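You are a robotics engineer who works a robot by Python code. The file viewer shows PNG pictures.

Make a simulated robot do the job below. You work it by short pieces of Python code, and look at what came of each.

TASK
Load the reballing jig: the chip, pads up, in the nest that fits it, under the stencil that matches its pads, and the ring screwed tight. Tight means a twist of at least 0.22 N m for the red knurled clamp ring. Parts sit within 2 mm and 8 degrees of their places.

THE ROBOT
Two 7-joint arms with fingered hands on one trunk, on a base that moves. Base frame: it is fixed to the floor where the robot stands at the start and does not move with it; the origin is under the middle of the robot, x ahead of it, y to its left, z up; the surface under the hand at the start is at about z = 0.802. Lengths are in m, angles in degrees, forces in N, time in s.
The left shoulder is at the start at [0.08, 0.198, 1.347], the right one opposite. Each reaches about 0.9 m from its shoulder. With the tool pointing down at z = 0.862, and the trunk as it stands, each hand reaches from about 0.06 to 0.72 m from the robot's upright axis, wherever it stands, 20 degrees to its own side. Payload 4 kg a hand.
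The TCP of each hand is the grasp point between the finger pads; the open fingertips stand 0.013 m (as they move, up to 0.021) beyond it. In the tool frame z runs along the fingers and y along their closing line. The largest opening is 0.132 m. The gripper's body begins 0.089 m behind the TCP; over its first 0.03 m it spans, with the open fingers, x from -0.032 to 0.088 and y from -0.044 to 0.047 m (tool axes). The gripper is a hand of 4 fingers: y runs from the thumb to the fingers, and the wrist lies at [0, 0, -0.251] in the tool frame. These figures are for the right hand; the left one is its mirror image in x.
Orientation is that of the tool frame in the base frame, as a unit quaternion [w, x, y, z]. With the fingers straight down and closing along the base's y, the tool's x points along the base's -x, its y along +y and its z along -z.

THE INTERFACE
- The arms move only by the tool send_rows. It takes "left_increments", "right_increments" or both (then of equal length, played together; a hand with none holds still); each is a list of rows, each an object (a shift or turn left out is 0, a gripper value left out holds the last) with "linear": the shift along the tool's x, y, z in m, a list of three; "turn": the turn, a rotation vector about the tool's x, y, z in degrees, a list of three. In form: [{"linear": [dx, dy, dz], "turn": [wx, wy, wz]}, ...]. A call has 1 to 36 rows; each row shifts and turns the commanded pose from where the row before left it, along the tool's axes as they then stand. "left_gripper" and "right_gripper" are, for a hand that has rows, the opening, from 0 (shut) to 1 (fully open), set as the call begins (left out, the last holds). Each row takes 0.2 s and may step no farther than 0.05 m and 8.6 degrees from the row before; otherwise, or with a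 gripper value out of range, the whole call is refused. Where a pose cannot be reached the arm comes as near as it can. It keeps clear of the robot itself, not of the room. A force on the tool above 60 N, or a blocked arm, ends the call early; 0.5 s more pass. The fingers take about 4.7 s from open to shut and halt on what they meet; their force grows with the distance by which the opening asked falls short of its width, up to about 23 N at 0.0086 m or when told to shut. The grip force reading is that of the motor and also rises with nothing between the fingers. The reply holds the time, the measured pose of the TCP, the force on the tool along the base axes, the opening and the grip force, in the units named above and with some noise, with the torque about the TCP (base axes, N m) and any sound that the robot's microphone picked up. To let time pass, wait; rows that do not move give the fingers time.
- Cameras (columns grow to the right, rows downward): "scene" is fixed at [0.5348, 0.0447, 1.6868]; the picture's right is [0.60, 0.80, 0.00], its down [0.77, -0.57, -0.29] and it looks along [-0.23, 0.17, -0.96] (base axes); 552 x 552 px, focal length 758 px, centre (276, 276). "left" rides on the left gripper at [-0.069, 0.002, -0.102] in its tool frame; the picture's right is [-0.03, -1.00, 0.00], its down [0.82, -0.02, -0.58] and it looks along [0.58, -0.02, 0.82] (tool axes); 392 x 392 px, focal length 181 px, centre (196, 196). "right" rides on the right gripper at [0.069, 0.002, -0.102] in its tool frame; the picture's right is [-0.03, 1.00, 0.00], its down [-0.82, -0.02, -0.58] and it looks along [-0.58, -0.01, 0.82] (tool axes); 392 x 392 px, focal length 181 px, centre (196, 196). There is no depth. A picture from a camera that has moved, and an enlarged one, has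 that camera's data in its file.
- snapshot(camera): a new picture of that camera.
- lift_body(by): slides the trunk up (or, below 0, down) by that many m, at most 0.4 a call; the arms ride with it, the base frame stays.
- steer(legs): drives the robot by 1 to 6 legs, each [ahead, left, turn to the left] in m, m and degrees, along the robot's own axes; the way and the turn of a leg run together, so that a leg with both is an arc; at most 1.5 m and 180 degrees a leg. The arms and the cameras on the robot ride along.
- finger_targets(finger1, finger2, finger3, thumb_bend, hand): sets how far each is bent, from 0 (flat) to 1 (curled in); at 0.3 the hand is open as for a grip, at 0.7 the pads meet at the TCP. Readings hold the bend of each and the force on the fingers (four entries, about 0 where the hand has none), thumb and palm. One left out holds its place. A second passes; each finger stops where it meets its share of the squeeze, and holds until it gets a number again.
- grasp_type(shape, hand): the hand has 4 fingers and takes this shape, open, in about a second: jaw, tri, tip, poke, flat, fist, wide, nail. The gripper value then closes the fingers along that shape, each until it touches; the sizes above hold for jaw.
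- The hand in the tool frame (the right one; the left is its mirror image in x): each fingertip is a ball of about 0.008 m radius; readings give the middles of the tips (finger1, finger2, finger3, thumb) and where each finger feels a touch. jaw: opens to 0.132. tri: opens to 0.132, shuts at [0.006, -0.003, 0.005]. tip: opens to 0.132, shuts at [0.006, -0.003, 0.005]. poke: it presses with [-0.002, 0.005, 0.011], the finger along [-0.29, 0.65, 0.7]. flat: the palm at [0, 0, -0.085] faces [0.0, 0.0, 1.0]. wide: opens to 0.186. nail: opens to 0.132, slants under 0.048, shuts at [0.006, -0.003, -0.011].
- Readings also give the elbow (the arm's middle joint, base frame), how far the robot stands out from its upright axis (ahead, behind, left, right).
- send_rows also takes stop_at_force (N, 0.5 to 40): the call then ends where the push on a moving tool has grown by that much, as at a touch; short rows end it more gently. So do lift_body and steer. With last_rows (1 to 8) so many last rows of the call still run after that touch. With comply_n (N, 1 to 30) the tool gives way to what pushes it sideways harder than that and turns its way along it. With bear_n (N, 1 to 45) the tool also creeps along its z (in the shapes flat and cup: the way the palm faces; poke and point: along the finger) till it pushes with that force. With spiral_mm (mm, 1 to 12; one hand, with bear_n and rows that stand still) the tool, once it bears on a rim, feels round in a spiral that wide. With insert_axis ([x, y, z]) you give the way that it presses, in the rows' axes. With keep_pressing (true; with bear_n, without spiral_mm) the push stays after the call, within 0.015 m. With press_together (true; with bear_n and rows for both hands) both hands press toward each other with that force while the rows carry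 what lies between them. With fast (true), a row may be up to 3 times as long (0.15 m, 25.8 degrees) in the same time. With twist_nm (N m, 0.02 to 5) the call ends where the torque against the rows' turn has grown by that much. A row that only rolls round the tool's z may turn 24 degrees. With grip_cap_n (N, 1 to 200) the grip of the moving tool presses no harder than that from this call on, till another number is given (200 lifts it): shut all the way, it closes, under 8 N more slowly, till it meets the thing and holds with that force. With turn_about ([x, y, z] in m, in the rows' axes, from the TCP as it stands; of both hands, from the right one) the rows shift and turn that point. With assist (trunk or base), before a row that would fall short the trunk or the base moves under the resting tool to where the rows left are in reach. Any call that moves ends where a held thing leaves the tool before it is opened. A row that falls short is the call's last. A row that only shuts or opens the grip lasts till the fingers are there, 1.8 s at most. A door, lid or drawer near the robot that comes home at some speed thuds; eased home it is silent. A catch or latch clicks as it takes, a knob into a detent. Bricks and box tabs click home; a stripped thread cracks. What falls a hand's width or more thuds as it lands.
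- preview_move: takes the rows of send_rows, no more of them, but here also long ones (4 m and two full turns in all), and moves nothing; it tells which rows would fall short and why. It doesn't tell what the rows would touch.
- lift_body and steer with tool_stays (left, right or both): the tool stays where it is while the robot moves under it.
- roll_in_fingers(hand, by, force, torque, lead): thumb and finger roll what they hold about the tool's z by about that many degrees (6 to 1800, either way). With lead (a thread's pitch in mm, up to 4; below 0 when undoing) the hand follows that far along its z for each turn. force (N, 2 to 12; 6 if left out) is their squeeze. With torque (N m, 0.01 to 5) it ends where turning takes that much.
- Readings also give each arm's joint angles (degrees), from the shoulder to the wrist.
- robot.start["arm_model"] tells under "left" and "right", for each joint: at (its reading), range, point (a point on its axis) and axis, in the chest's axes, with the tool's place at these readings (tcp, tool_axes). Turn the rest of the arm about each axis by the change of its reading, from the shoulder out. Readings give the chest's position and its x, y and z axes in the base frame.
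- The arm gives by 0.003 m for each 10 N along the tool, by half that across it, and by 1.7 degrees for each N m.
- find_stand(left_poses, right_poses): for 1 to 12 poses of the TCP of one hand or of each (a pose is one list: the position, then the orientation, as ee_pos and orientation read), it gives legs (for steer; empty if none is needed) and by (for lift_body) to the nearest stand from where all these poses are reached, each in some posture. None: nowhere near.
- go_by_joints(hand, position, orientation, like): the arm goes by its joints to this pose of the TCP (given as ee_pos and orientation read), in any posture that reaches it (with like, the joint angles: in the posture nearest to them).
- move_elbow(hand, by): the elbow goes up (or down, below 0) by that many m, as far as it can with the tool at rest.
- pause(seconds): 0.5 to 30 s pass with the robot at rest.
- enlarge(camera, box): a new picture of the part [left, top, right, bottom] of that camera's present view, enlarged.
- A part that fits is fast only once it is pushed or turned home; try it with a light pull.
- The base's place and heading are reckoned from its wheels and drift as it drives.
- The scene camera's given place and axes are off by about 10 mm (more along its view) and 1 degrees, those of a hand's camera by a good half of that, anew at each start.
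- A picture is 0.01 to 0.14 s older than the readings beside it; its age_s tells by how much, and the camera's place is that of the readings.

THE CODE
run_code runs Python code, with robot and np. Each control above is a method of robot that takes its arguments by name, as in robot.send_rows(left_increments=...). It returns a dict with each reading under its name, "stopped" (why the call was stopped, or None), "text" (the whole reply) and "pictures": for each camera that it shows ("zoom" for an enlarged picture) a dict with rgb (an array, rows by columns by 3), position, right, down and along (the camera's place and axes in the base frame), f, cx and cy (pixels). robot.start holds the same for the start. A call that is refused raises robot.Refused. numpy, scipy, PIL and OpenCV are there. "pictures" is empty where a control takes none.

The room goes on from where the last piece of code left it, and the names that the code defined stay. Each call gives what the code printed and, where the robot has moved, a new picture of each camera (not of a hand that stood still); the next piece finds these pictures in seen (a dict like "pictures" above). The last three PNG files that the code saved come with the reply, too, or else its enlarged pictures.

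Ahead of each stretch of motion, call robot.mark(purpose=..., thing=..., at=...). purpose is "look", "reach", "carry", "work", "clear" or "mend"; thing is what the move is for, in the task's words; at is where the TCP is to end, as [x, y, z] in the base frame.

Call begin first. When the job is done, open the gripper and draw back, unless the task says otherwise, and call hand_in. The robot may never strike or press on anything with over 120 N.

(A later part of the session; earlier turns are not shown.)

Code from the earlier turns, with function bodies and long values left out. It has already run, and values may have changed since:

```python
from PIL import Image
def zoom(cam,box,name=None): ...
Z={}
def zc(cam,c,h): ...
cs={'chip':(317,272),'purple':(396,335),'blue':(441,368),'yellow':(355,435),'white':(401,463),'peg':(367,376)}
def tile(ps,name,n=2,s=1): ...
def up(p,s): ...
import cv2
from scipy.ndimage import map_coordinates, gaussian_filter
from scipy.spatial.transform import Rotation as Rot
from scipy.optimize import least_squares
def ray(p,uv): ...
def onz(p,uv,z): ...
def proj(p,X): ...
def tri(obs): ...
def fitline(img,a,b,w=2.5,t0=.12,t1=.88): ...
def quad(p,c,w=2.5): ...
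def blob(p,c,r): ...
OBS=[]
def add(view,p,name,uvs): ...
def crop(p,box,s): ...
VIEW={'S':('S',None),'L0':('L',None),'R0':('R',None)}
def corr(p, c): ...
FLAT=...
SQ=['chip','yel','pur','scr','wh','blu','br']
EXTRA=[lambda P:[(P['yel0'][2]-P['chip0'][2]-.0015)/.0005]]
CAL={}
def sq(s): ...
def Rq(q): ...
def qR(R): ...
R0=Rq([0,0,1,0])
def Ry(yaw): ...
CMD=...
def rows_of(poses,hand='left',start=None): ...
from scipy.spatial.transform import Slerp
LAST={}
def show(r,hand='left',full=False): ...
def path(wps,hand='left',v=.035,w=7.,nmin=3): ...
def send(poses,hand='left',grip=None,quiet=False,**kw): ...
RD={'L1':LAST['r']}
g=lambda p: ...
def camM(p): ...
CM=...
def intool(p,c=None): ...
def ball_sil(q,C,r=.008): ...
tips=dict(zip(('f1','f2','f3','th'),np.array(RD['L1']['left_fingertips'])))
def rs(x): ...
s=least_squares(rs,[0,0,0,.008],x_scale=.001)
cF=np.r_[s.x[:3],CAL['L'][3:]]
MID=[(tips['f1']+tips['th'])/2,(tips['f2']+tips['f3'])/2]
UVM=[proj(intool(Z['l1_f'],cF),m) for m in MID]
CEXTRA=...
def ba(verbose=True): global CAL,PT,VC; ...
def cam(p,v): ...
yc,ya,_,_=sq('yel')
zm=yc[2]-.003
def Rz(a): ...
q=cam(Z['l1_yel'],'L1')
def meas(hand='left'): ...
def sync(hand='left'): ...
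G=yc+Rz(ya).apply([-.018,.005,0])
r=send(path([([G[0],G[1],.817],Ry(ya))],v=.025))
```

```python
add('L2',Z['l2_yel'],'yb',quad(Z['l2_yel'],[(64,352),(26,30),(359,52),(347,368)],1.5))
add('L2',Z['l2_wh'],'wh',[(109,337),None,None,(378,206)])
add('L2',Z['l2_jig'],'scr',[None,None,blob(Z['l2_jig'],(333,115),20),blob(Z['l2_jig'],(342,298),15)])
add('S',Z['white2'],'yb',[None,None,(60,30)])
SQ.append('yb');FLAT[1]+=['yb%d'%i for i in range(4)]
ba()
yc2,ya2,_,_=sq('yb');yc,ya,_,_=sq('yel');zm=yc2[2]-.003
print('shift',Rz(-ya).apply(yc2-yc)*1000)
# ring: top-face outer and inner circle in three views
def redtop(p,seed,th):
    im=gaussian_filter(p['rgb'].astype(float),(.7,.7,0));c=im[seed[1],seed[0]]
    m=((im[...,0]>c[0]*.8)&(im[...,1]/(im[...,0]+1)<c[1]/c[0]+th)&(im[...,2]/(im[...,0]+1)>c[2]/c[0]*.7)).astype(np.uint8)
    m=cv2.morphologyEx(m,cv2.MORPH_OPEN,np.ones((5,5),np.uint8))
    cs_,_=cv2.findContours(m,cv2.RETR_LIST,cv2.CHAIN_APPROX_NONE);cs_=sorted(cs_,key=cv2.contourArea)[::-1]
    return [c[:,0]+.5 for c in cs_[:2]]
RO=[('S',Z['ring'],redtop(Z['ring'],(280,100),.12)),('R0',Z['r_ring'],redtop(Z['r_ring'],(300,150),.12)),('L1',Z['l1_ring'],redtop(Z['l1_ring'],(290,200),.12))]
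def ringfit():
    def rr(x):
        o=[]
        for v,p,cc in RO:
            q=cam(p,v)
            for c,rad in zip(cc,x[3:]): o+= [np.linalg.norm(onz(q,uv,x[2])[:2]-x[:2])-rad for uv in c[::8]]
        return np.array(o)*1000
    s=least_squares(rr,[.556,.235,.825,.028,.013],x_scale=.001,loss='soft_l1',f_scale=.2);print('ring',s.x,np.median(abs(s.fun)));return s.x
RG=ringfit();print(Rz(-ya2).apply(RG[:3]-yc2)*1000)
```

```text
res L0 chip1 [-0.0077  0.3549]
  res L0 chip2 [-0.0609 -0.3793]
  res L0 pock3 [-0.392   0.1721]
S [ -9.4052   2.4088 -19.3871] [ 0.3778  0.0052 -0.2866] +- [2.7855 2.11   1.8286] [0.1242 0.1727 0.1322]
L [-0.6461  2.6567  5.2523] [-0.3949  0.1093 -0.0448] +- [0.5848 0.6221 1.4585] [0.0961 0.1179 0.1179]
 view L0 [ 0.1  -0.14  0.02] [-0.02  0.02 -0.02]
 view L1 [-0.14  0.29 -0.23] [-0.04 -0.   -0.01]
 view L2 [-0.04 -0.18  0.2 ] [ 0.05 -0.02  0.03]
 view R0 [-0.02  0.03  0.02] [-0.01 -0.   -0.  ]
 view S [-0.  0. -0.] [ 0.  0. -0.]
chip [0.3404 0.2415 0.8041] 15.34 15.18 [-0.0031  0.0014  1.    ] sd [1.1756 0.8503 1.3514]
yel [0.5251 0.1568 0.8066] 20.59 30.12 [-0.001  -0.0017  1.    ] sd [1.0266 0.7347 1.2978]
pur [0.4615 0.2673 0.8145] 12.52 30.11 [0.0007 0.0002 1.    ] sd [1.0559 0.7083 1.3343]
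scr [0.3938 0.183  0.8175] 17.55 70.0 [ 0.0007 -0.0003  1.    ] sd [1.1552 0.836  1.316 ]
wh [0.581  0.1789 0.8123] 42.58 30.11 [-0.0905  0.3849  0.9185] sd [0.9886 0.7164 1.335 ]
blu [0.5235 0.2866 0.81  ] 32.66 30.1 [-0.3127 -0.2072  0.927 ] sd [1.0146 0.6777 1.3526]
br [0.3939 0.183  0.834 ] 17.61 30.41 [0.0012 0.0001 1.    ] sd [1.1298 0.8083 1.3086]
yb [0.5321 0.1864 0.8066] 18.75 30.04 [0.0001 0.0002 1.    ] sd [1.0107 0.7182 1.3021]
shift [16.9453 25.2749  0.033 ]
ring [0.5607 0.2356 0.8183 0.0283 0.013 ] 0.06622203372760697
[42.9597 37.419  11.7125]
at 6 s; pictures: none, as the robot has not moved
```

```python
CT=np.array([-.069,.0024,-.1015])
def tcp_of(p):
    R=Rot.from_matrix(camM(p)@CM.T);return p['position']-R.apply(CT),R
def ypr(R): return (R*R0.inv()).as_euler('ZYX',degrees=True).round(2)
def now(): return tcp_of(robot.snapshot(camera='left')['pictures']['left'])
p_,R_=now();print('settled',p_,ypr(R_))
pg=tri([(cam(Z['peg'],'S'),(280,275)),(cam(Z['l_peg'],'L0'),(212,209)),(cam(Z['r_peg'],'R0'),(229,146))]);print('peg top',pg,pg[0][2]-zm)
CMD['left'][0]=p_
M_=np.array([-.0178,0,-.008]);N_=np.array([-.0178,0,-.002])
def tilt(t): return Rot.from_euler('y',t,degrees=True)
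def over(c,R,zn,M=M_):
    p=np.array(c,float)-R.apply(M);p[2]=zn-R.apply(N_)[2];return p
Rg=Ry(ya2)*tilt(16)
Gp=over(yc2,Rg,zm+.009);print(Gp)
robot.mark(purpose='reach',thing='yellow nest that fits the chip',at=[float(v) for v in over(yc2,Rg,zm+.001)])
r=send(path([(over(yc2*.8+yc*.2,Ry(ya2)*tilt(12),zm+.016),Ry(ya2)*tilt(12)),(Gp,Rg)],v=.015,w=5));RD['L3']=r
p_,R_=now();print('settled',p_,ypr(R_))
Z['l3_f']=zoom('left',[126,80,266,220])
Image.fromarray(up(Z['l3_f'],2.5)).save('a.png')
```

```text
settled [0.5056 0.1547 0.8191] [20.55  0.18  0.15]
peg top (array([0.4797, 0.2101, 0.8107]), [0.00015680424462447538, 7.212359427584697e-05, 0.00012155750077312418]) 0.007113911775515569
[0.5138 0.1802 0.8156]
t 7.0 stop None 
 pos [0.5149, 0.1798, 0.8129] ypr [18.59 16.09 -0.05] cmd [0.5138 0.1802 0.8156] 
 F [0.0, -0.8, 0.1] T [0.04, -0.02, -0.03] gap 0.0403 gf 0.1 ff [0.0, 0.0, 0.0, 0.0, 0.0, 0.1] 
 tips [[-0.0179, 0.0286, -0.0108], [0.0179, 0.0288, -0.0109], [0.0182, -0.0287, -0.0113], [-0.0176, -0.0285, -0.0114]] 
 q [0.5, 11.9, 48.0, 23.4, 47.0, -122.0, 150.3]
 > left joints allow a turn about the tool's z of: [330.0, -30.0]
settled [0.5147 0.1793 0.8132] [18.82 16.16  0.1 ]
at 7 s; pictures: scene, left, a.png
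```

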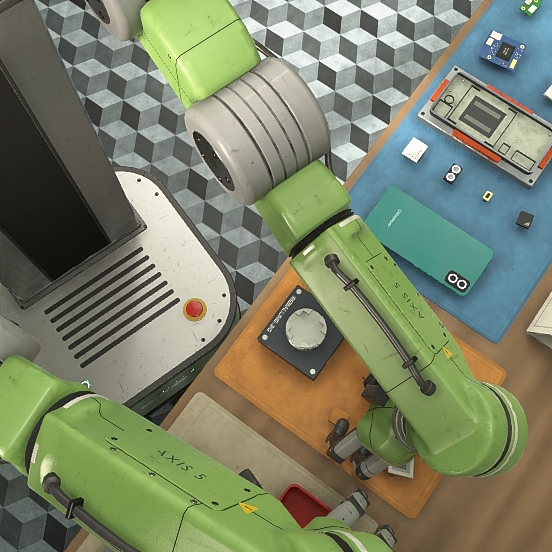

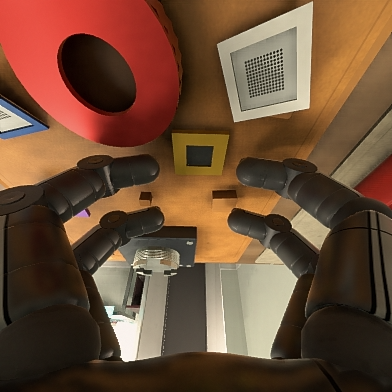

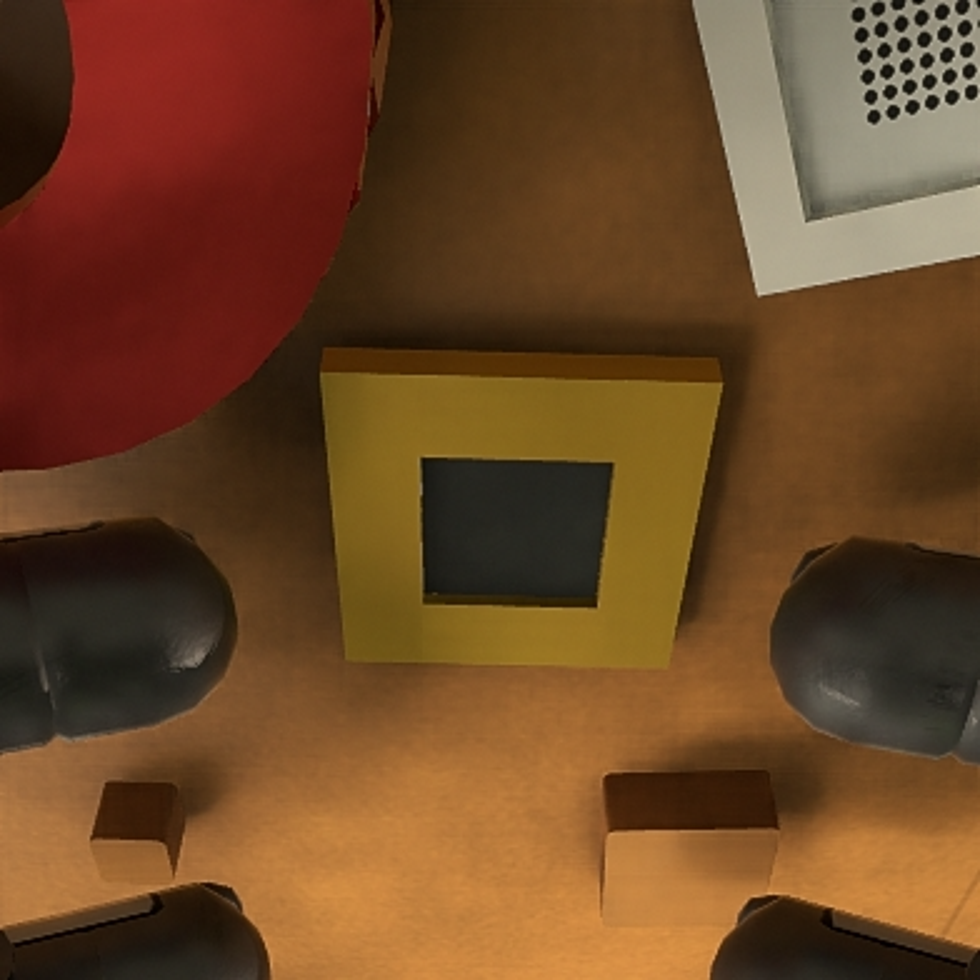

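```python
def view(v): VIEW[v]=('L',None);VC[v]=np.zeros(6)
def zpts(X,camera='left',pad=4,hmin=10):
    p=robot.snapshot(camera=camera)['pictures'][camera];uv=proj(corr(p,CAL[camera[0].upper()]),np.array(X));n=p['rgb'].shape[0]
    c=((uv.min(0)+uv.max(0))/2).round();h=int(max(hmin,np.ceil((uv.max(0)-uv.min(0)).max()/2+pad)));c=np.clip(c,h,n-h)
    return zc(camera,(int(c[0]),int(c[1])),h)
def Q(s): return np.array([PT[s+str(i)] for i in range(4)])
view('L3')
p=Z['l3_yel']=zpts(Q('yb'));uv=proj(cam(p,'L3'),Q('yb'))
def conv(p1,uv,p2): uv=np.array(uv,float);return (uv-[p1['cx'],p1['cy']])*p2['f']/p1['f']+[p2['cx'],p2['cy']]
u2=quad(p,conv(Z['l3_f'],np.array([(321,373),(723,383),(668,668),(346,660)])/2.5,p),2);print(u2-uv)
add('L3',p,'yb',u2)
p=Z['l3_wh']=zpts(Q('wh'));uv=proj(cam(p,'L3'),Q('wh'));u2=quad(p,quad(p,uv,4),1.5);print(u2-uv);add('L3',p,'wh',u2)
ba()
yc2,ya2,_,_=sq('yb')
print('M rel nest',Rz(-ya2).apply(p_+R_.apply(M_)-yc2)*1000)
q=cam(Z['l3_f'],'L3')
for uv,k in (((323,347),1),((719,358),2)):
    print([ (t,(proj(q,PT['yb%d'%k]-[0,0,t])*2.5-uv).round(1)) for t in (.0025,.003,.0035)])
tile([Z['l3_yel'],Z['l3_wh']],'a.png',2,1.5)
```

```text
[[  -8.3779 -251.5891]
 [ 358.8045   -1.7976]
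 [ -26.7781  231.1563]
 [-258.287   -12.9901]]
[[-2.4806 -3.2888]
 [ 4.2521 -6.3917]
 [ 3.3406 -8.1528]
 [-2.0665 -4.5363]]
  res L0 chip1 [0.0035 0.34  ]
  res L0 chip2 [-0.0551 -0.3861]
  res L0 pock3 [-0.3304  0.1892]
  res L2 yb0 [-0.0038 -0.7609]
  res L2 yb1 [0.3595 0.0334]
  res L2 yb2 [-0.3046  0.3522]
  res L2 yb3 [-0.6665 -0.4766]
  res L3 yb0 [ 0.0592 25.8396]
  res L3 yb1 [-31.0248  -0.3161]
  res L3 yb2 [  1.5112 -20.138 ]
  res L3 yb3 [26.5125  0.6267]
  res L3 wh1 [-0.8735 -0.0331]
S [-5.4936  3.9555 -8.1217] [ 0.3819 -0.1228 -0.1725] +- [2.7343 2.1937 3.0545] [0.1279 0.1768 0.1823]
L [-0.6001  1.6622  7.4387] [-0.5797  0.1384  0.0351] +- [0.5995 0.632  1.3629] [0.1019 0.1306 0.1689]
 view L0 [ 1.43 -2.25  0.36] [0.12 0.04 0.01]
 view L1 [-0.76  0.28 -0.32] [ 0.01 -0.08  0.01]
 view L2 [-0.67 -0.29 -0.32] [-0.03 -0.07  0.05]
 view L3 [0.21 0.75 0.29] [-0.08  0.12 -0.07]
 view R0 [0.02 0.   0.02] [-0.01 -0.01 -0.  ]
 view S [-0.  0. -0.] [ 0. -0. -0.]
chip [0.3426 0.2413 0.8045] 15.26 14.99 [-0.0028  0.0017  1.    ] sd [1.2638 0.9386 1.1162]
yel [0.5249 0.1574 0.807 ] 20.5 29.71 [-0.0023 -0.0013  1.    ] sd [0.9915 0.7146 1.0732]
pur [0.4623 0.2666 0.8145] 12.44 29.73 [0.001  0.0008 1.    ] sd [1.1106 0.7962 1.1041]
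scr [0.3953 0.1835 0.8177] 17.48 69.12 [ 0.0016 -0.      1.    ] sd [1.1836 0.9035 1.0814]
wh [0.58   0.1791 0.8128] 42.44 29.49 [-0.0947  0.3775  0.9212] sd [0.9927 0.7109 1.0844]
blu [0.5235 0.2856 0.8099] 32.6 29.69 [-0.3106 -0.2038  0.9284] sd [1.0702 0.7995 1.1254]
br [0.3954 0.1836 0.8341] 17.54 30.02 [0.0015 0.0005 1.    ] sd [1.1289 0.8588 1.0753]
yb [0.5322 0.1867 0.8071] 17.89 28.72 [-0.0061 -0.0034  1.    ] sd [1.0172 0.716  1.0771]
M rel nest [ 0.401  -1.3853  8.8126]
[(0.0025, array([-23.7,  12.1])), (0.003, array([-23. ,   8.3])), (0.0035, array([-22.4,   4.5]))]
[(0.0025, array([-33.2,  16.4])), (0.003, array([-33.8,  12.5])), (0.0035, array([-34.5,   8.7]))]
at 7 s; pictures: a.png
```

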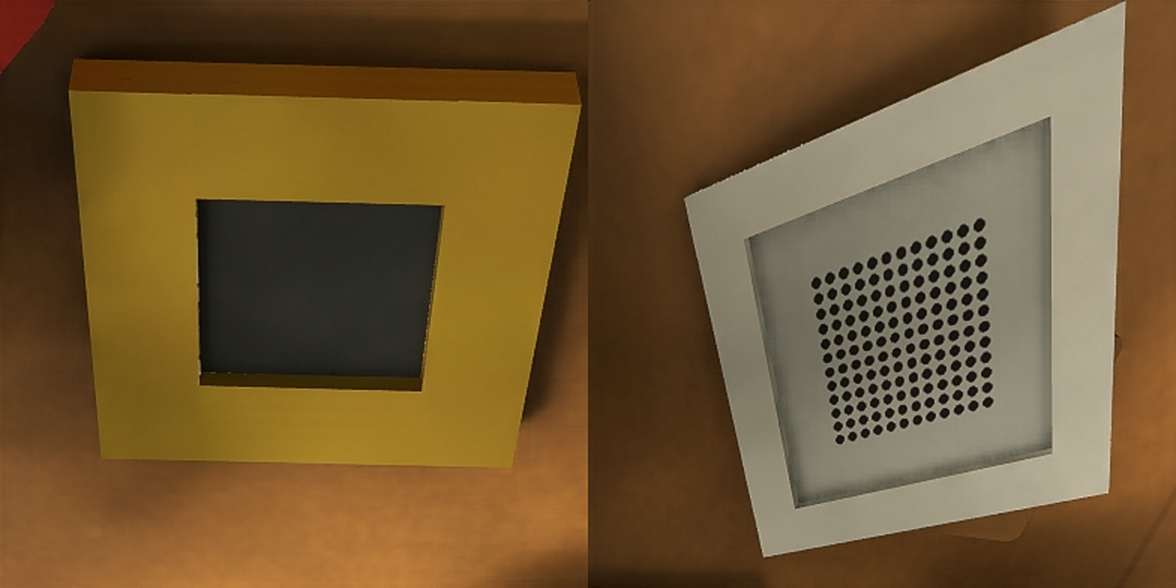

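```python
OBS[:]=[o for o in OBS if not(o[0]=='L3' and o[2].startswith('yb'))]
p=Z['l3_yel'];add('L3',p,'yb',quad(p,np.array([(101,459),(69,91),(582,104),(512,468)])/1.5,2))
ba()
yc2,ya2,_,_=sq('yb');zm=yc2[2]-.003
print('M rel nest',Rz(-ya2).apply(p_+R_.apply(M_)-yc2)*1000)
q=cam(p,'L3')
for uv,k in (((74,58),1),((576,72),2)):
    print([ (t,(proj(q,PT['yb%d'%k]-[0,0,t])*1.5-uv).round(1)) for t in (.0025,.003,.0035)])
def pnp(p,uv,side,X0):
    # square's pose in the tool frame
    q=intool(p);B=np.array([[-1,1,0],[1,1,0],[1,-1,0],[-1,-1,0]])*side/2
    Ri=Rot.align_vectors(X0-X0.mean(0),B)[0];ok=[i for i in range(4) if uv[i] is not None]
    f=lambda x:(proj(q,(Rot.from_rotvec(x[3:])*Ri).apply(B[ok])+x[:3])-np.array([uv[i] for i in ok])).ravel()
    s=least_squares(f,np.r_[X0.mean(0),0,0,0],x_scale=.001);return s.x[:3],Rot.from_rotvec(s.x[3:])*Ri,abs(s.fun).max()
t,Rn,e=pnp(p,[o[3] for o in OBS[-4:]],.03,R_.inv().apply(Q('yb')-p_));print('nest in tool',t*1000,e,'M in nest',Rn.inv().apply(M_-t)*1000,(R_*Rn).as_euler('ZYX',degrees=True))
```

```text
res L0 chip1 [-0.0055  0.3534]
  res L0 chip2 [-0.0603 -0.3843]
  res L0 yel0 [-0.0694 -0.2988]
  res L0 pock3 [-0.388   0.1652]
  res L2 wh0 [-0.3269  0.0709]
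  res S yb2 [-0.1026  0.5635]
  res L3 wh0 [ 1.0321 -0.2298]
  res L3 wh3 [ 0.7511 -0.1548]
  res L3 yb2 [-0.5452  0.1514]
  res L3 yb3 [-0.3992 -0.0907]
S [-10.9136   2.081  -19.5654] [ 0.3596  0.0242 -0.3087] +- [2.7365 2.0943 1.7966] [0.1234 0.1724 0.1313]
L [-0.4214  2.965   6.2676] [-0.4002  0.1056 -0.0238] +- [0.5783 0.5841 1.2123] [0.0931 0.1168 0.1168]
 view L0 [ 0.2  -0.12  0.04] [-0.01  0.04 -0.04]
 view L1 [-0.08  0.29 -0.14] [-0.02  0.04 -0.03]
 view L2 [ 0.3  -0.47  0.51] [ 0.01 -0.    0.05]
 view L3 [-0.55  0.37 -0.36] [ 0.01 -0.09  0.02]
 view R0 [-0.02  0.02  0.02] [-0.   -0.01 -0.  ]
 view S [-0.  0. -0.] [ 0.  0. -0.]
chip [0.3394 0.2408 0.8031] 15.35 15.2 [-0.0031  0.0014  1.    ] sd [0.9658 0.8333 1.0512]
yel [0.5244 0.156  0.8056] 20.6 30.16 [-0.0009 -0.0017  1.    ] sd [0.8937 0.6885 1.0057]
pur [0.4607 0.2667 0.8135] 12.54 30.15 [0.0006 0.0003 1.    ] sd [0.8927 0.6933 1.0459]
scr [0.3929 0.1823 0.8165] 17.56 70.12 [ 0.0008 -0.0005  1.    ] sd [0.953  0.81   1.0182]
wh [0.5803 0.1783 0.811 ] 42.58 30.29 [-0.0856  0.391   0.9164] sd [0.8803 0.6736 1.0232]
blu [0.5228 0.286  0.809 ] 32.69 30.14 [-0.3133 -0.2077  0.9267] sd [0.8787 0.6629 1.0659]
br [0.393  0.1823 0.833 ] 17.63 30.45 [0.0012 0.0002 1.    ] sd [0.9379 0.7783 1.0183]
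yb [0.5316 0.1854 0.8056] 18.8 30.12 [0.0021 0.0018 1.    ] sd [0.8822 0.6787 1.0081]
M rel nest [ 1.409  -0.2946 10.3077]
[(0.0025, array([-4.2, 11.8])), (0.003, array([-3.5,  7.1])), (0.0035, array([-2.7,  2.5]))]
[(0.0025, array([-7.6, 11.1])), (0.003, array([-8.4,  6.4])), (0.0035, array([-9.3,  1.7]))]
nest in tool [-20.0953  -0.687    1.3096] 0.01487837041122475 M in nest [0.367  0.6689 9.5827] [18.7734  0.1164 -0.0092]
at 7 s; pictures: none, as the robot has not moved
```

```python
OBS[:]=[o for o in OBS if not(o[0] in('L2','S') and o[2].startswith('yb'))]
CMD['left'][0]=p_.copy()
d=Rz(ya2).apply([-.0004,-.0007,0])
r=send([(p_+d*min(1,(i+1)/2)+[0,0,-z],Rg) for i,z in enumerate([.002,.004,.0055,.007,.0085,.010,.0115])],stop_at_force=2.5)
p_,R_=now();print('settled',p_,ypr(R_),'nail z-zm',(p_+R_.apply(N_))[2]-zm)
Z['l4_f']=zoom('left',[136,100,256,220])
Image.fromarray(up(Z['l4_f'],2.5)).save('a.png')
```

```text
t 9.0 stop stopped in row 7 (left hand): the force on the tool changed by as much as was asked; the commanded pose now lies on the row's line, as far along as the tool got 
 pos [0.5155, 0.1805, 0.805] ypr [18.72 15.95  0.07] cmd [0.5155 0.1805 0.805 ] 
 F [0.7, -0.3, 0.9] T [0.04, -0.01, -0.03] gap 0.0415 gf 0.1 ff [0.8, 0.0, 0.1, 0.1, 0.1, 0.0] 
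 tips [[-0.0179, 0.0286, -0.0108], [0.0179, 0.0288, -0.0109], [0.0182, -0.0287, -0.0113], [-0.0176, -0.0285, -0.0114]] 
 q [0.5, 12.9, 46.1, 23.4, 45.9, -120.2, 149.2]
 > left_touch: [[-0.0223, 0.0238, -0.0037], -, -, -]
 > left joints allow a turn about the tool's z of: [330.0, -30.0]
 > stopped in row 7 (left hand): the force on the tool changed by as much as was asked; the commanded pose now lies on the row's line, as far along as the tool got
settled [0.5147 0.1807 0.8072] [18.81 15.98  0.25] nail z-zm 0.0015927625450304905
at 9 s; pictures: scene, left, a.png
```

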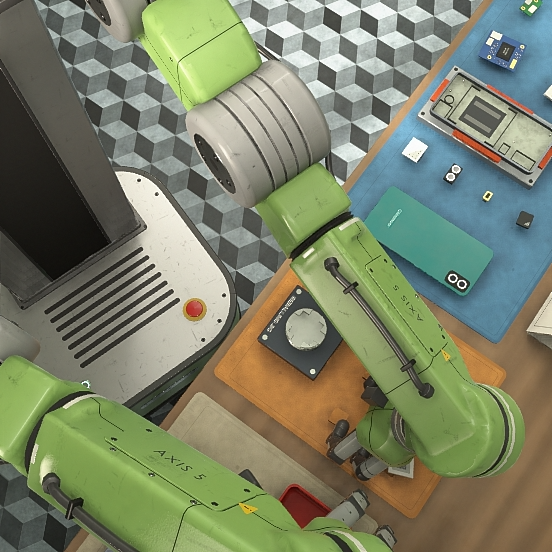

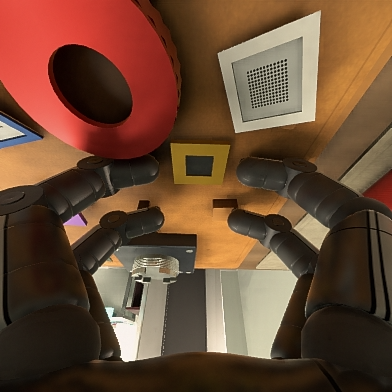

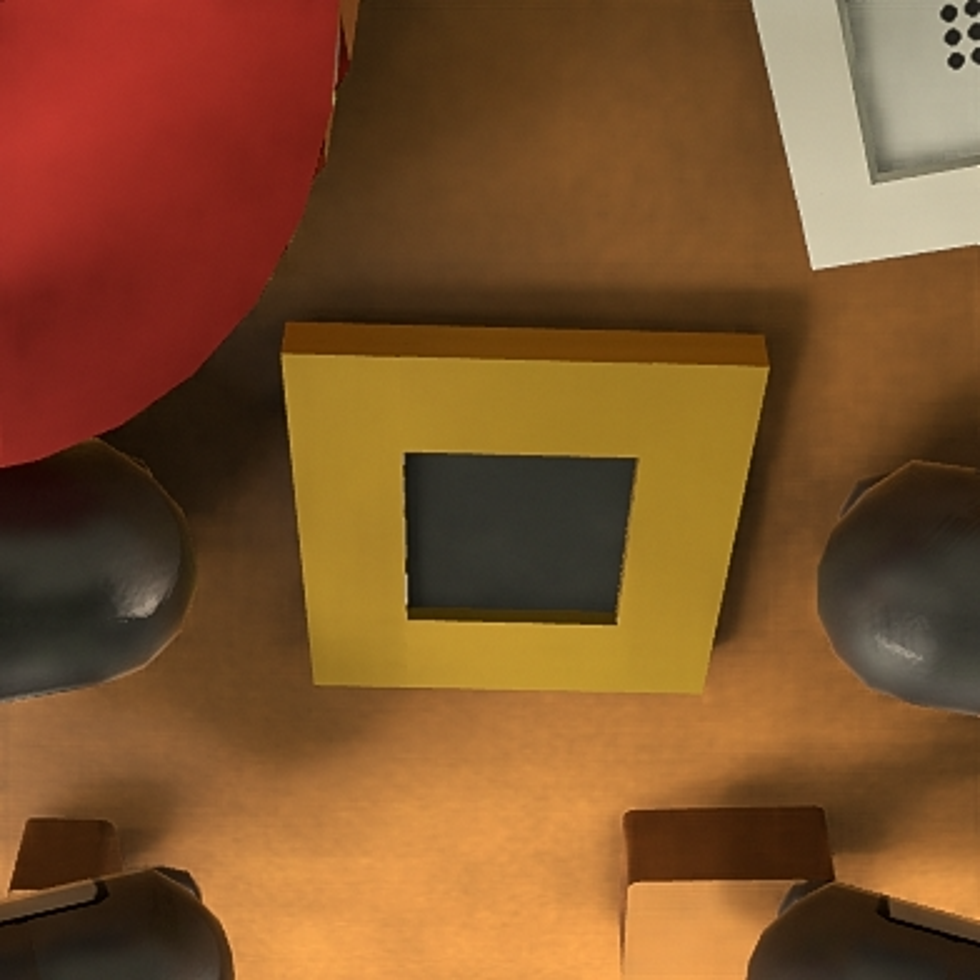

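```python
def still(n): return [(CMD['left'][0].copy(),CMD['left'][1])]*n
def down_ax(): return [float(v) for v in CMD['left'][1].inv().apply([0,0,-1])]
CMD['left'][0]=p_.copy()
kw=dict(insert_axis=down_ax())
try: r=send(still(3),bear_n=3,**kw)
except robot.Refused as e:
    print(e);kw={};r=send(still(3),bear_n=3)
r=send(still(9),grip=0,grip_cap_n=5,bear_n=3,**kw)
p_,R_=now();print('settled',p_,ypr(R_),'nail z-zm',(p_+R_.apply(N_))[2]-zm)
Z['l5_f']=zoom('left',[146,110,246,210])
Image.fromarray(up(Z['l5_f'],2.5)).save('a.png')
```

```text
t 10.1 stop None 
 pos [0.515, 0.1803, 0.8046] ypr [18.72 15.84  0.05] cmd [0.515  0.1803 0.8046] 
 F [0.1, -0.3, 4.9] T [0.11, -0.06, -0.01] gap 0.0417 gf 0.0 ff [3.4, 0.0, 0.0, 0.1, 0.5, 0.0] 
 tips [[-0.0179, 0.0286, -0.0108], [0.0179, 0.0288, -0.0109], [0.0182, -0.0287, -0.0113], [-0.0176, -0.0285, -0.0114]] 
 q [0.5, 12.8, 46.0, 23.5, 45.7, -120.0, 149.1]
 > left_mean force: [0.52, 0.16, 2.53]
 > left_touch: [[-0.0229, 0.0241, -0.0029], -, -, [-0.023, -0.0229, -0.0022]]
 > right_mean force: [-0.2, 0.1, 0.09]
 > left joints allow a turn about the tool's z of: [330.0, -30.0]
t 13.8 stop None 
 pos [0.5151, 0.18, 0.804] ypr [18.57 15.74 -0.11] cmd [0.5151 0.18   0.804 ] 
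 F [1.0, -1.2, 2.6] T [0.0, -0.03, -0.01] gap 0.0129 gf 5.1 ff [4.0, 0.1, 0.0, 0.0, 5.6, 0.1] 
 tips [[-0.0179, 0.0199, -0.0107], [0.0179, 0.0061, -0.0121], [0.0179, -0.0062, -0.013], [-0.0185, -0.0191, -0.011]] 
 q [0.5, 12.7, 46.2, 23.4, 45.9, -120.1, 149.0]
 > left_mean force: [0.36, -1.01, 3.11]
 > left_touch: [[-0.0187, 0.0148, -0.0044], -, -, [-0.0181, -0.0155, -0.0048]]
 > right_mean force: [0.09, 0.22, 0.09]
 > left joints allow a turn about the tool's z of: [330.0, -30.0]
settled [0.5146 0.1802 0.8071] [18.73 15.89  0.11] nail z-zm 0.001488063143270435
at 14 s; pictures: scene, left, a.png
```

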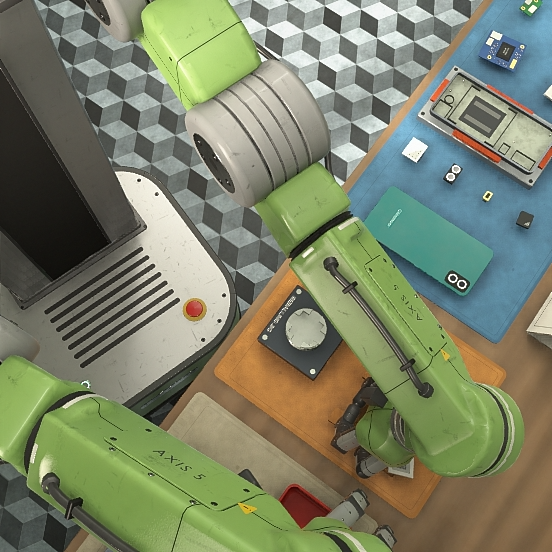

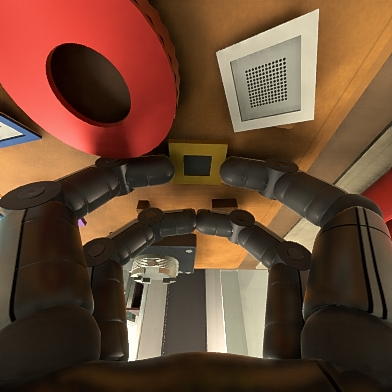

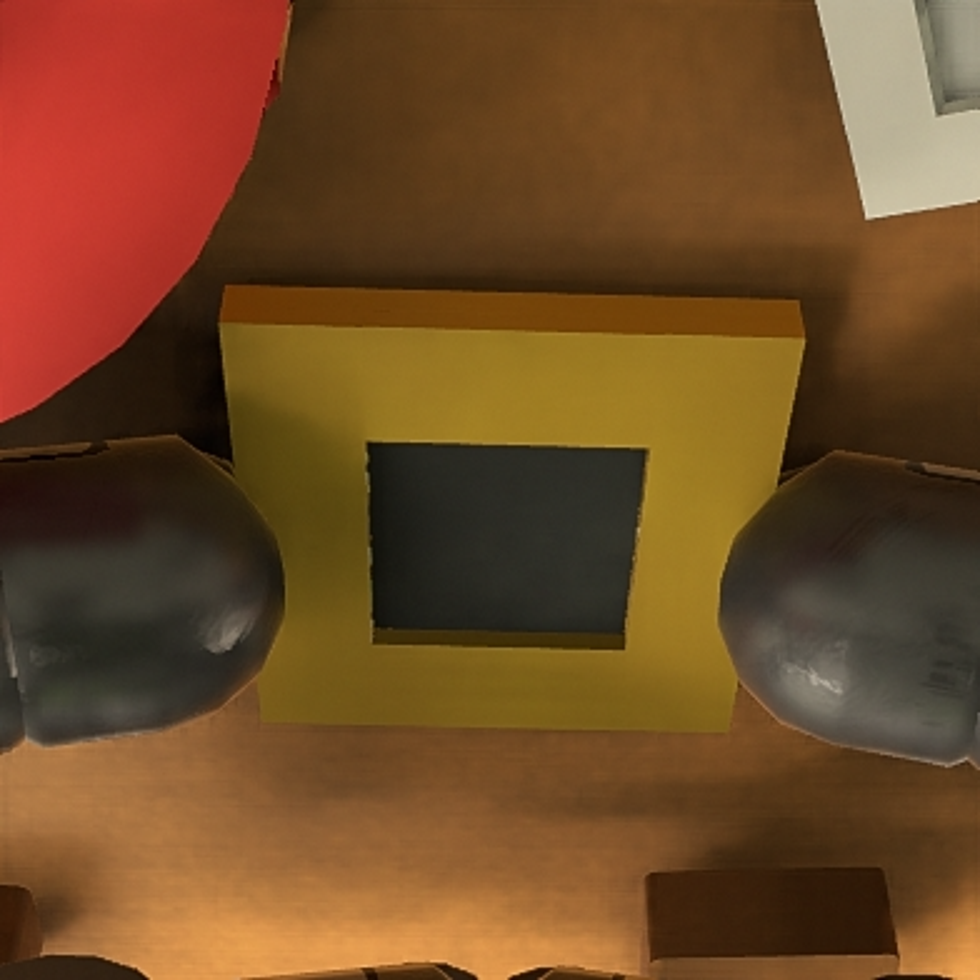

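```python
def quadseg(p,c,segs,w=2.):
    # like quad, but each edge is fitted on given visible stretches
    img=gaussian_filter(p['rgb'].astype(float),(.6,.6,0));out=[]
    for i in range(4):
        a=np.array(c[i],float);b=np.array(c[(i+1)%4],float);pts=[]
        for t0,t1 in segs[i]:
            l=fitline(img,a,b,w,t0,t1);n=l[:2]/np.linalg.norm(l[:2]);d=l[2]/np.linalg.norm(l[:2])
            for t in (t0,t1): x=a+(b-a)*t;pts.append(x-n*(x@n+d))
        l=cv2.fitLine(np.array(pts,np.float32),cv2.DIST_L2,0,.01,.01).ravel()
        out.append(np.cross([l[2],l[3],1],[l[2]+l[0]*100,l[3]+l[1]*100,1]))
    o=[np.cross(out[i-1],out[i]) for i in range(4)];return np.array([x[:2]/x[2] for x in o])
HS=[[(.02,.07),(.7,.97)],[(.1,.9)],[(.03,.3),(.93,.98)],[(.1,.9)]]
uvN=quadseg(Z['l5_f'],np.array([(261,722),(219,323),(806,337),(728,732)])/2.5,HS)
tN,RN,e=pnp(Z['l5_f'],uvN,.03,R_.inv().apply(Q('yb')-p_));print(tN*1000,e,(R_*RN).as_euler('ZYX',degrees=True),'world',p_+R_.apply(tN))
ba(False);jc,ja,_,_=sq('br');print(jc,ja)
Rj=Ry(ja)*tilt(16)
T=jc+[0,0,.003+.010]-Rj.apply(tN)
robot.mark(purpose='carry',thing='yellow nest, into the jig',at=[float(v) for v in T-[0,0,.0145]])
p0=CMD['left'][0].copy()
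up_=[(p0+[0,0,z],Rg) for z in (.005,.012,.020,.028)]
sv=list(CMD['left']);CMD['left']=list(up_[-1])
rest=path([(p0*.75+T*.25+[0,0,.038],Rg),(p0*.15+T*.85+[0,0,.012],Rj),(T,Rj)],v=.02);CMD['left']=sv
r=send(up_+rest)
p_,R_=now();print('settled',p_,ypr(R_))
Z['l6_f']=zoom('left',[136,90,256,210])
Image.fromarray(up(Z['l6_f'],2.5)).save('a.png')
```

```text
[-17.1943   0.4706  -5.3808] 0.0915825748014214 [18.6083  0.109   0.127 ] world [0.5315 0.1864 0.8075]
[0.3935 0.1827 0.8333] 17.64
t 16.8 stop None 
 pos [0.3756, 0.1776, 0.8461] ypr [17.65 15.82  0.01] cmd [0.3765 0.1768 0.8458] 
 F [-1.0, 0.2, -0.1] T [-0.02, 0.02, 0.0] gap 0.0105 gf 3.3 ff [4.8, 0.0, 0.0, 0.1, 4.8, 0.0] 
 tips [[-0.0178, 0.0215, -0.0097], [0.0183, 0.0062, -0.0109], [0.0178, -0.006, -0.0104], [-0.0181, -0.0175, -0.01]] 
 q [0.0, -35.1, 83.9, 41.5, 54.0, -133.1, 157.4]
 > left_touch: [[-0.019, 0.0158, -0.0034], -, -, [-0.0174, -0.0145, -0.0034]]
 > left joints allow a turn about the tool's z of: [350.0, -20.0]
settled [0.375  0.1766 0.8475] [17.76 15.91 -0.03]
at 17 s; pictures: scene, left, a.png
```

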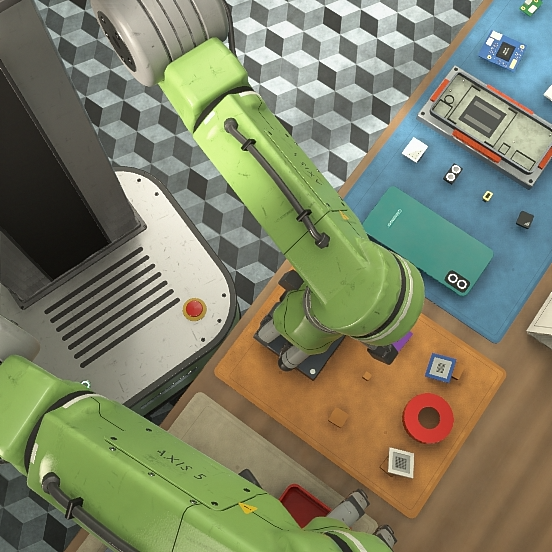

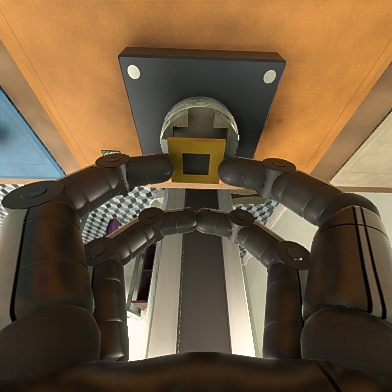

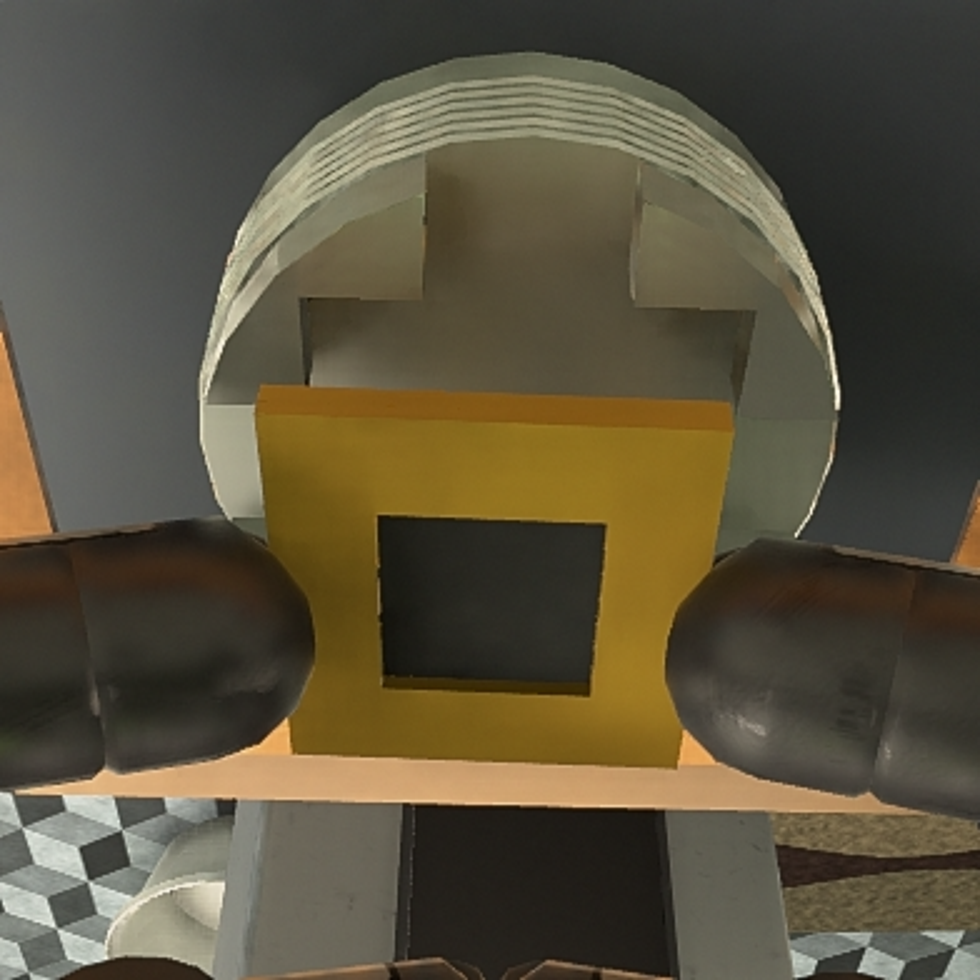

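```python
JM={n:Rz(-ja).apply(PT[n]-jc) for n in PT if n[:2] in('br','bt','bf','sc')}
for n in JM: print(n,(JM[n]*1000).round(2),end='; ')
print()
HS=[[(.03,.1),(.7,.97)],[(.1,.9)],[(.03,.3),(.93,.98)],[(.1,.9)]]
uvN=quadseg(Z['l6_f'],np.array([(291,753),(255,415),(735,433),(678,769)])/2.5,HS)
tN,RN,e=pnp(Z['l6_f'],uvN,.03,RN.apply(np.array([[-1,1,0],[1,1,0],[1,-1,0],[-1,-1,0]])*.015)+tN);print('nest',tN*1000,e,(R_*RN).as_euler('ZYX',degrees=True),'world',p_+R_.apply(tN))
def screws(ks):
    out=[]
    for k in ks:
        p=zpts([PT[k]],hmin=12);uv=proj(corr(p,CAL['L']),PT[k]);out.append((p,k,blob(p,uv,170)))
    return out
view('L6')
for p,k,uv in screws(['scr1','scr2']): OBS.append(('L6',p,k,uv));print(k,uv-proj(corr(p,CAL['L']),PT[k]))
Z['l6_b']=zoom('left',[166,92,236,162])
Image.fromarray(g({'rgb':up(Z['l6_b'],3)})).save('a.png')
print(proj(corr(Z['l6_b'],CAL['L']),[PT[k] for k in('br1','br2','bt3')])*3)
```

```text
bf0 [-15.28   7.06  -4.74]; bf1 [-7.02 15.35 -4.75]; br0 [-15.2   15.22   0.02]; br1 [15.2  15.22 -0.01]; br2 [ 15.2  -15.22  -0.02]; br3 [-15.2  -15.21   0.02]; bt0 [-15.24   7.06  -0.02]; bt1 [-7.03 15.23  0.01]; bt2 [ 7.05 15.16  0.  ]; bt3 [15.4   6.81  0.  ]; bt4 [-15.28  -7.02  -0.  ]; bt5 [ -6.97 -15.3   -0.02]; bt6 [-6.84 22.53  0.02]; bt7 [-22.56   6.97   0.03]; scr0 [-35.07  35.05 -16.45]; scr1 [ 34.97  34.97 -16.49]; scr2 [ 34.9  -35.04 -16.52]; scr3 [-35.16 -34.96 -16.48]; 
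nest [-17.5713   1.3603  -3.5324] 0.08571684719328232 [17.9881  2.1769 -1.6906] world [0.3916 0.1834 0.8461]
scr1 [25.5491 29.3301]
scr2 [29.0202 26.671 ]
[[  84.5949  547.8427]
 [1024.5049  574.69  ]
 [ 345.3412  549.8693]]
at 17 s; pictures: a.png
```

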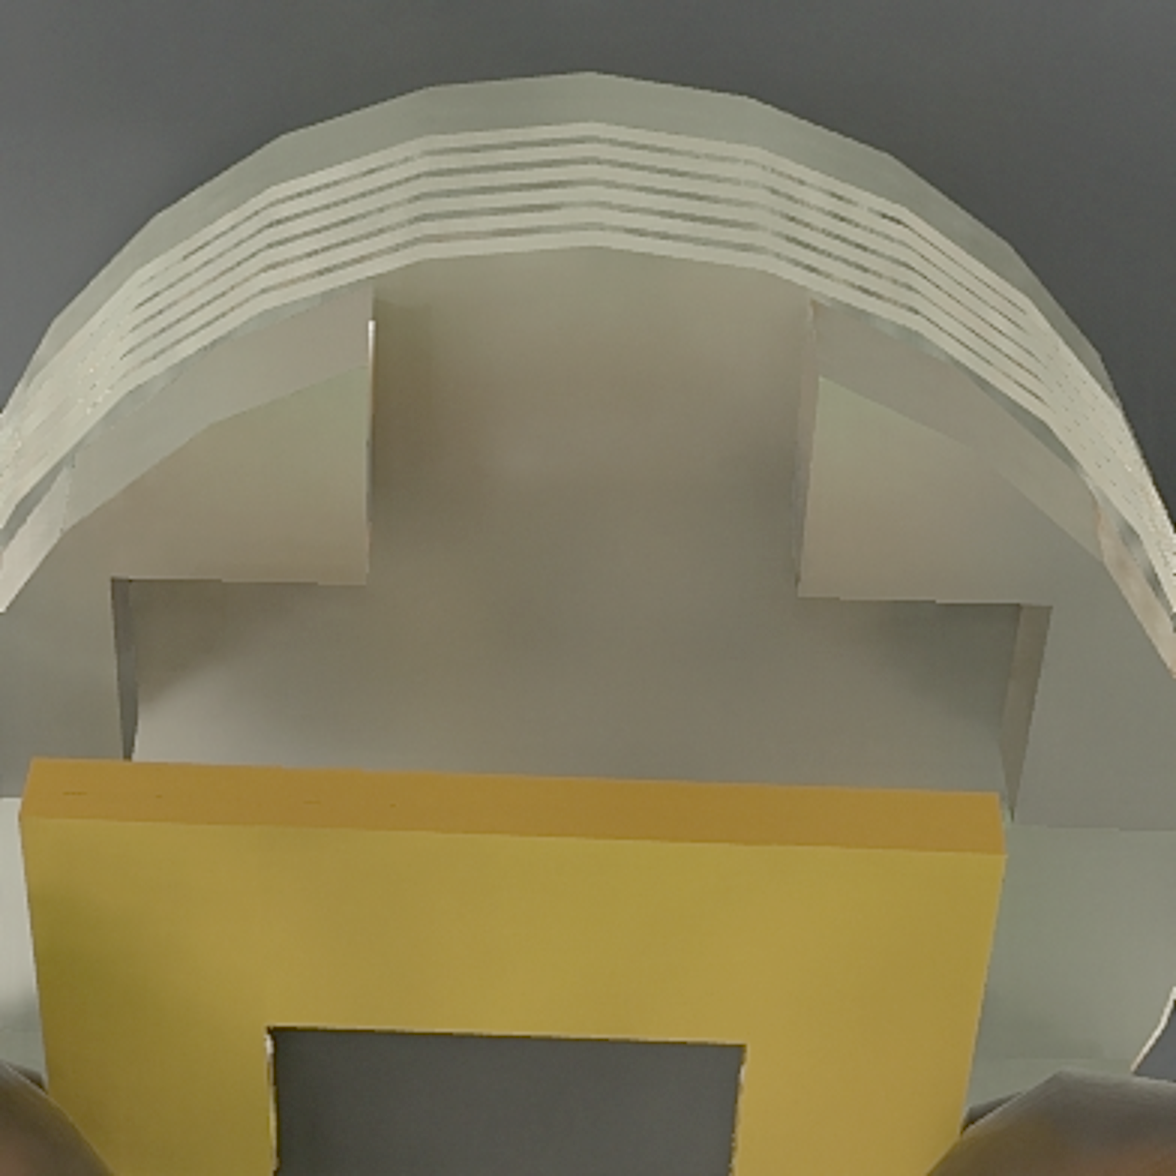

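```python
SC={'scr0':[-.035,.035,-.0165],'scr1':[.035,.035,-.0165],'scr2':[.035,-.035,-.0165],'scr3':[-.035,-.035,-.0165]}
def jigfit(obs,verbose=True):
    def f(x):
        R=Rot.from_rotvec(x[3:])*Rz(ja);o=[]
        for p,X,uv in obs:
            q=corr(p,CAL['L']);W=R.apply(X)+x[:3];o.append((proj(q,W)-uv)/q['f']*((W-q['position'])@q['along'])/.00005)
        return np.r_[np.ravel(o),x[3:5]/.002,x[5]/.01,(x[:3]-jc)/.003]
    s=least_squares(f,np.r_[jc,0,0,0],x_scale=.001);R=Rot.from_rotvec(s.x[3:])*Rz(ja)
    if verbose: print('jig',s.x[:3],R.as_euler('ZYX',degrees=True),'res mm',(s.fun[:-6]*.05).round(2))
    return s.x[:3],R
ob=[(o[1],SC[o[2]],o[3]) for o in OBS if o[0]=='L6']
ob2=ob+[(Z['l6_b'],np.array(X)/1000,np.array(uv)/3) for X,uv in [((15.2,15.2,0),(111,576)),((15.2,-15.2,0),(1053,606)),((15.2,7,0),(367,585)),((15.2,-7,0),(800,597)),((7,-15.2,0),(1014,825))]]
J,RJ=jigfit(ob2)
def rel(t,Rn): 
    d=RJ.inv().apply(p_+R_.apply(t)-J);print('rel mm',(d*1000).round(2),'ypr',(RJ.inv()*R_*Rn).as_euler('ZYX',degrees=True).round(2));return d
rel(tN,RN)
q=intool(Z['l6_b'])
for t in (0,.003,.0035,.004): print(t,proj(q,RN.apply([[.015,.015,-t],[.015,-.015,-t]])+tN).ravel()*3)
for k in (0,3): print('ball',RJ.inv().apply(p_+R_.apply(LAST['r']['left_fingertips'][k])-J)*1000)
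```

```text
jig [0.3933 0.1817 0.8342] [17.6319  0.1055 -0.0201] res mm [ 0.01 -0.04  0.02 -0.02  0.04  0.07 -0.01 -0.02  0.    0.02  0.    0.04 -0.06 -0.06]
rel mm [-1.19  2.15 11.86] ypr [ 0.36  2.07 -1.67]
0 [  18.3113  816.5047 1007.1365  854.4451]
0.003 [ 31.548  762.473  999.8144 799.5576]
0.0035 [ 33.7008 753.6853 998.6236 790.631 ]
0.004 [ 35.8388 744.9581 997.4409 781.7659]
ball [ 0.6625 22.292  17.7327]
ball [  1.1291 -16.707   17.9462]
at 17 s; pictures: none, as the robot has not moved
```

```python
SQB=np.array([[-1,1,0],[1,1,0],[1,-1,0],[-1,-1,0]])
def goto_rel(t,Rn,want,n=3,rot=True,Rwant=None,**kw):
    # bring the held part (t,Rn in tool) to 'want' in the jig frame, by increments from the camera-measured pose
    R2=RJ*(Rwant or Rot.identity())*Rn.inv() if rot else R_
    p2=J+RJ.apply(want)-R2.apply(t)
    CMD['left']=[p_.copy(),R_];sl=Slerp([0,1],Rot.concatenate([R_,R2]))
    print('move',(p2-p_)*1000)
    return send([(p_+(p2-p_)*u,sl(u)) for u in np.linspace(0,1,n+1)[1:]],**kw)
r=goto_rel(tN,RN,[0,0,.0032+.0025],4)
def look_held(side=.03,box=[158,104,238,184],segs=None):
    global p_,R_,tN,RN,J,RJ
    p_,R_=now();print('settled',p_,ypr(R_))
    p=zoom('left',[160,122,232,194]);X=RN.apply(SQB*side/2)+tN
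    uv=quadseg(p,proj(intool(p),X),segs or HS,4);uv=quadseg(p,uv,segs or HS,1.5)
    tN,RN,e=pnp(p,uv,side,X);print('held',tN*1000,'err px',round(e,2))
    J,RJ=jigfit([(pp,SC[k],u) for pp,k,u in screws(['scr1','scr2'])]);return rel(tN,RN)
d=look_held()
Z['l7_b']=zoom('left',[158,104,238,184]);Image.fromarray(g({'rgb':up(Z['l7_b'],3)})).save('a.png')
print(proj(corr(Z['l7_b'],CAL['L']),RJ.apply(np.array([(15.2,15.2,0),(15.2,-15.2,0),(15.2,7,0),(15.2,-7,0)])/1000)+J)*3)
```

```text
move [ 1.6987 -1.6203 -6.8502]
t 18.0 stop None 
 pos [0.378, 0.176, 0.8397] ypr [17.59 14.17  1.62] cmd [0.3767 0.175  0.8407] 
 F [-0.2, -0.4, -1.0] T [0.0, -0.01, -0.01] gap 0.0105 gf 3.0 ff [4.9, 0.0, 0.0, 0.0, 4.9, 0.0] 
 tips [[-0.0178, 0.0215, -0.0097], [0.0183, 0.0062, -0.0109], [0.0178, -0.006, -0.0104], [-0.0181, -0.0175, -0.01]] 
 q [-1.6, -35.3, 82.3, 43.2, 50.7, -130.6, 157.0]
 > left_touch: [[-0.0192, 0.0165, -0.0028], -, -, [-0.0176, -0.0134, -0.0028]]
 > left joints allow a turn about the tool's z of: [350.0, -20.0]
settled [0.3782 0.1754 0.8398] [17.83 14.12  1.58]
held [-17.5707   1.3649  -3.5684] err px 0.28
jig [0.3946 0.1819 0.8333] [17.6117 -0.0004 -0.0008] res mm [-0.  0. -0. -0.]
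rel mm [0.26 0.1  5.66] ypr [ 0.05  0.43 -0.03]
[[151.5769 452.9381]
 [995.3119 484.9364]
 [379.0849 461.5662]
 [767.6471 476.3023]]
at 18 s; pictures: scene, left, a.png
```

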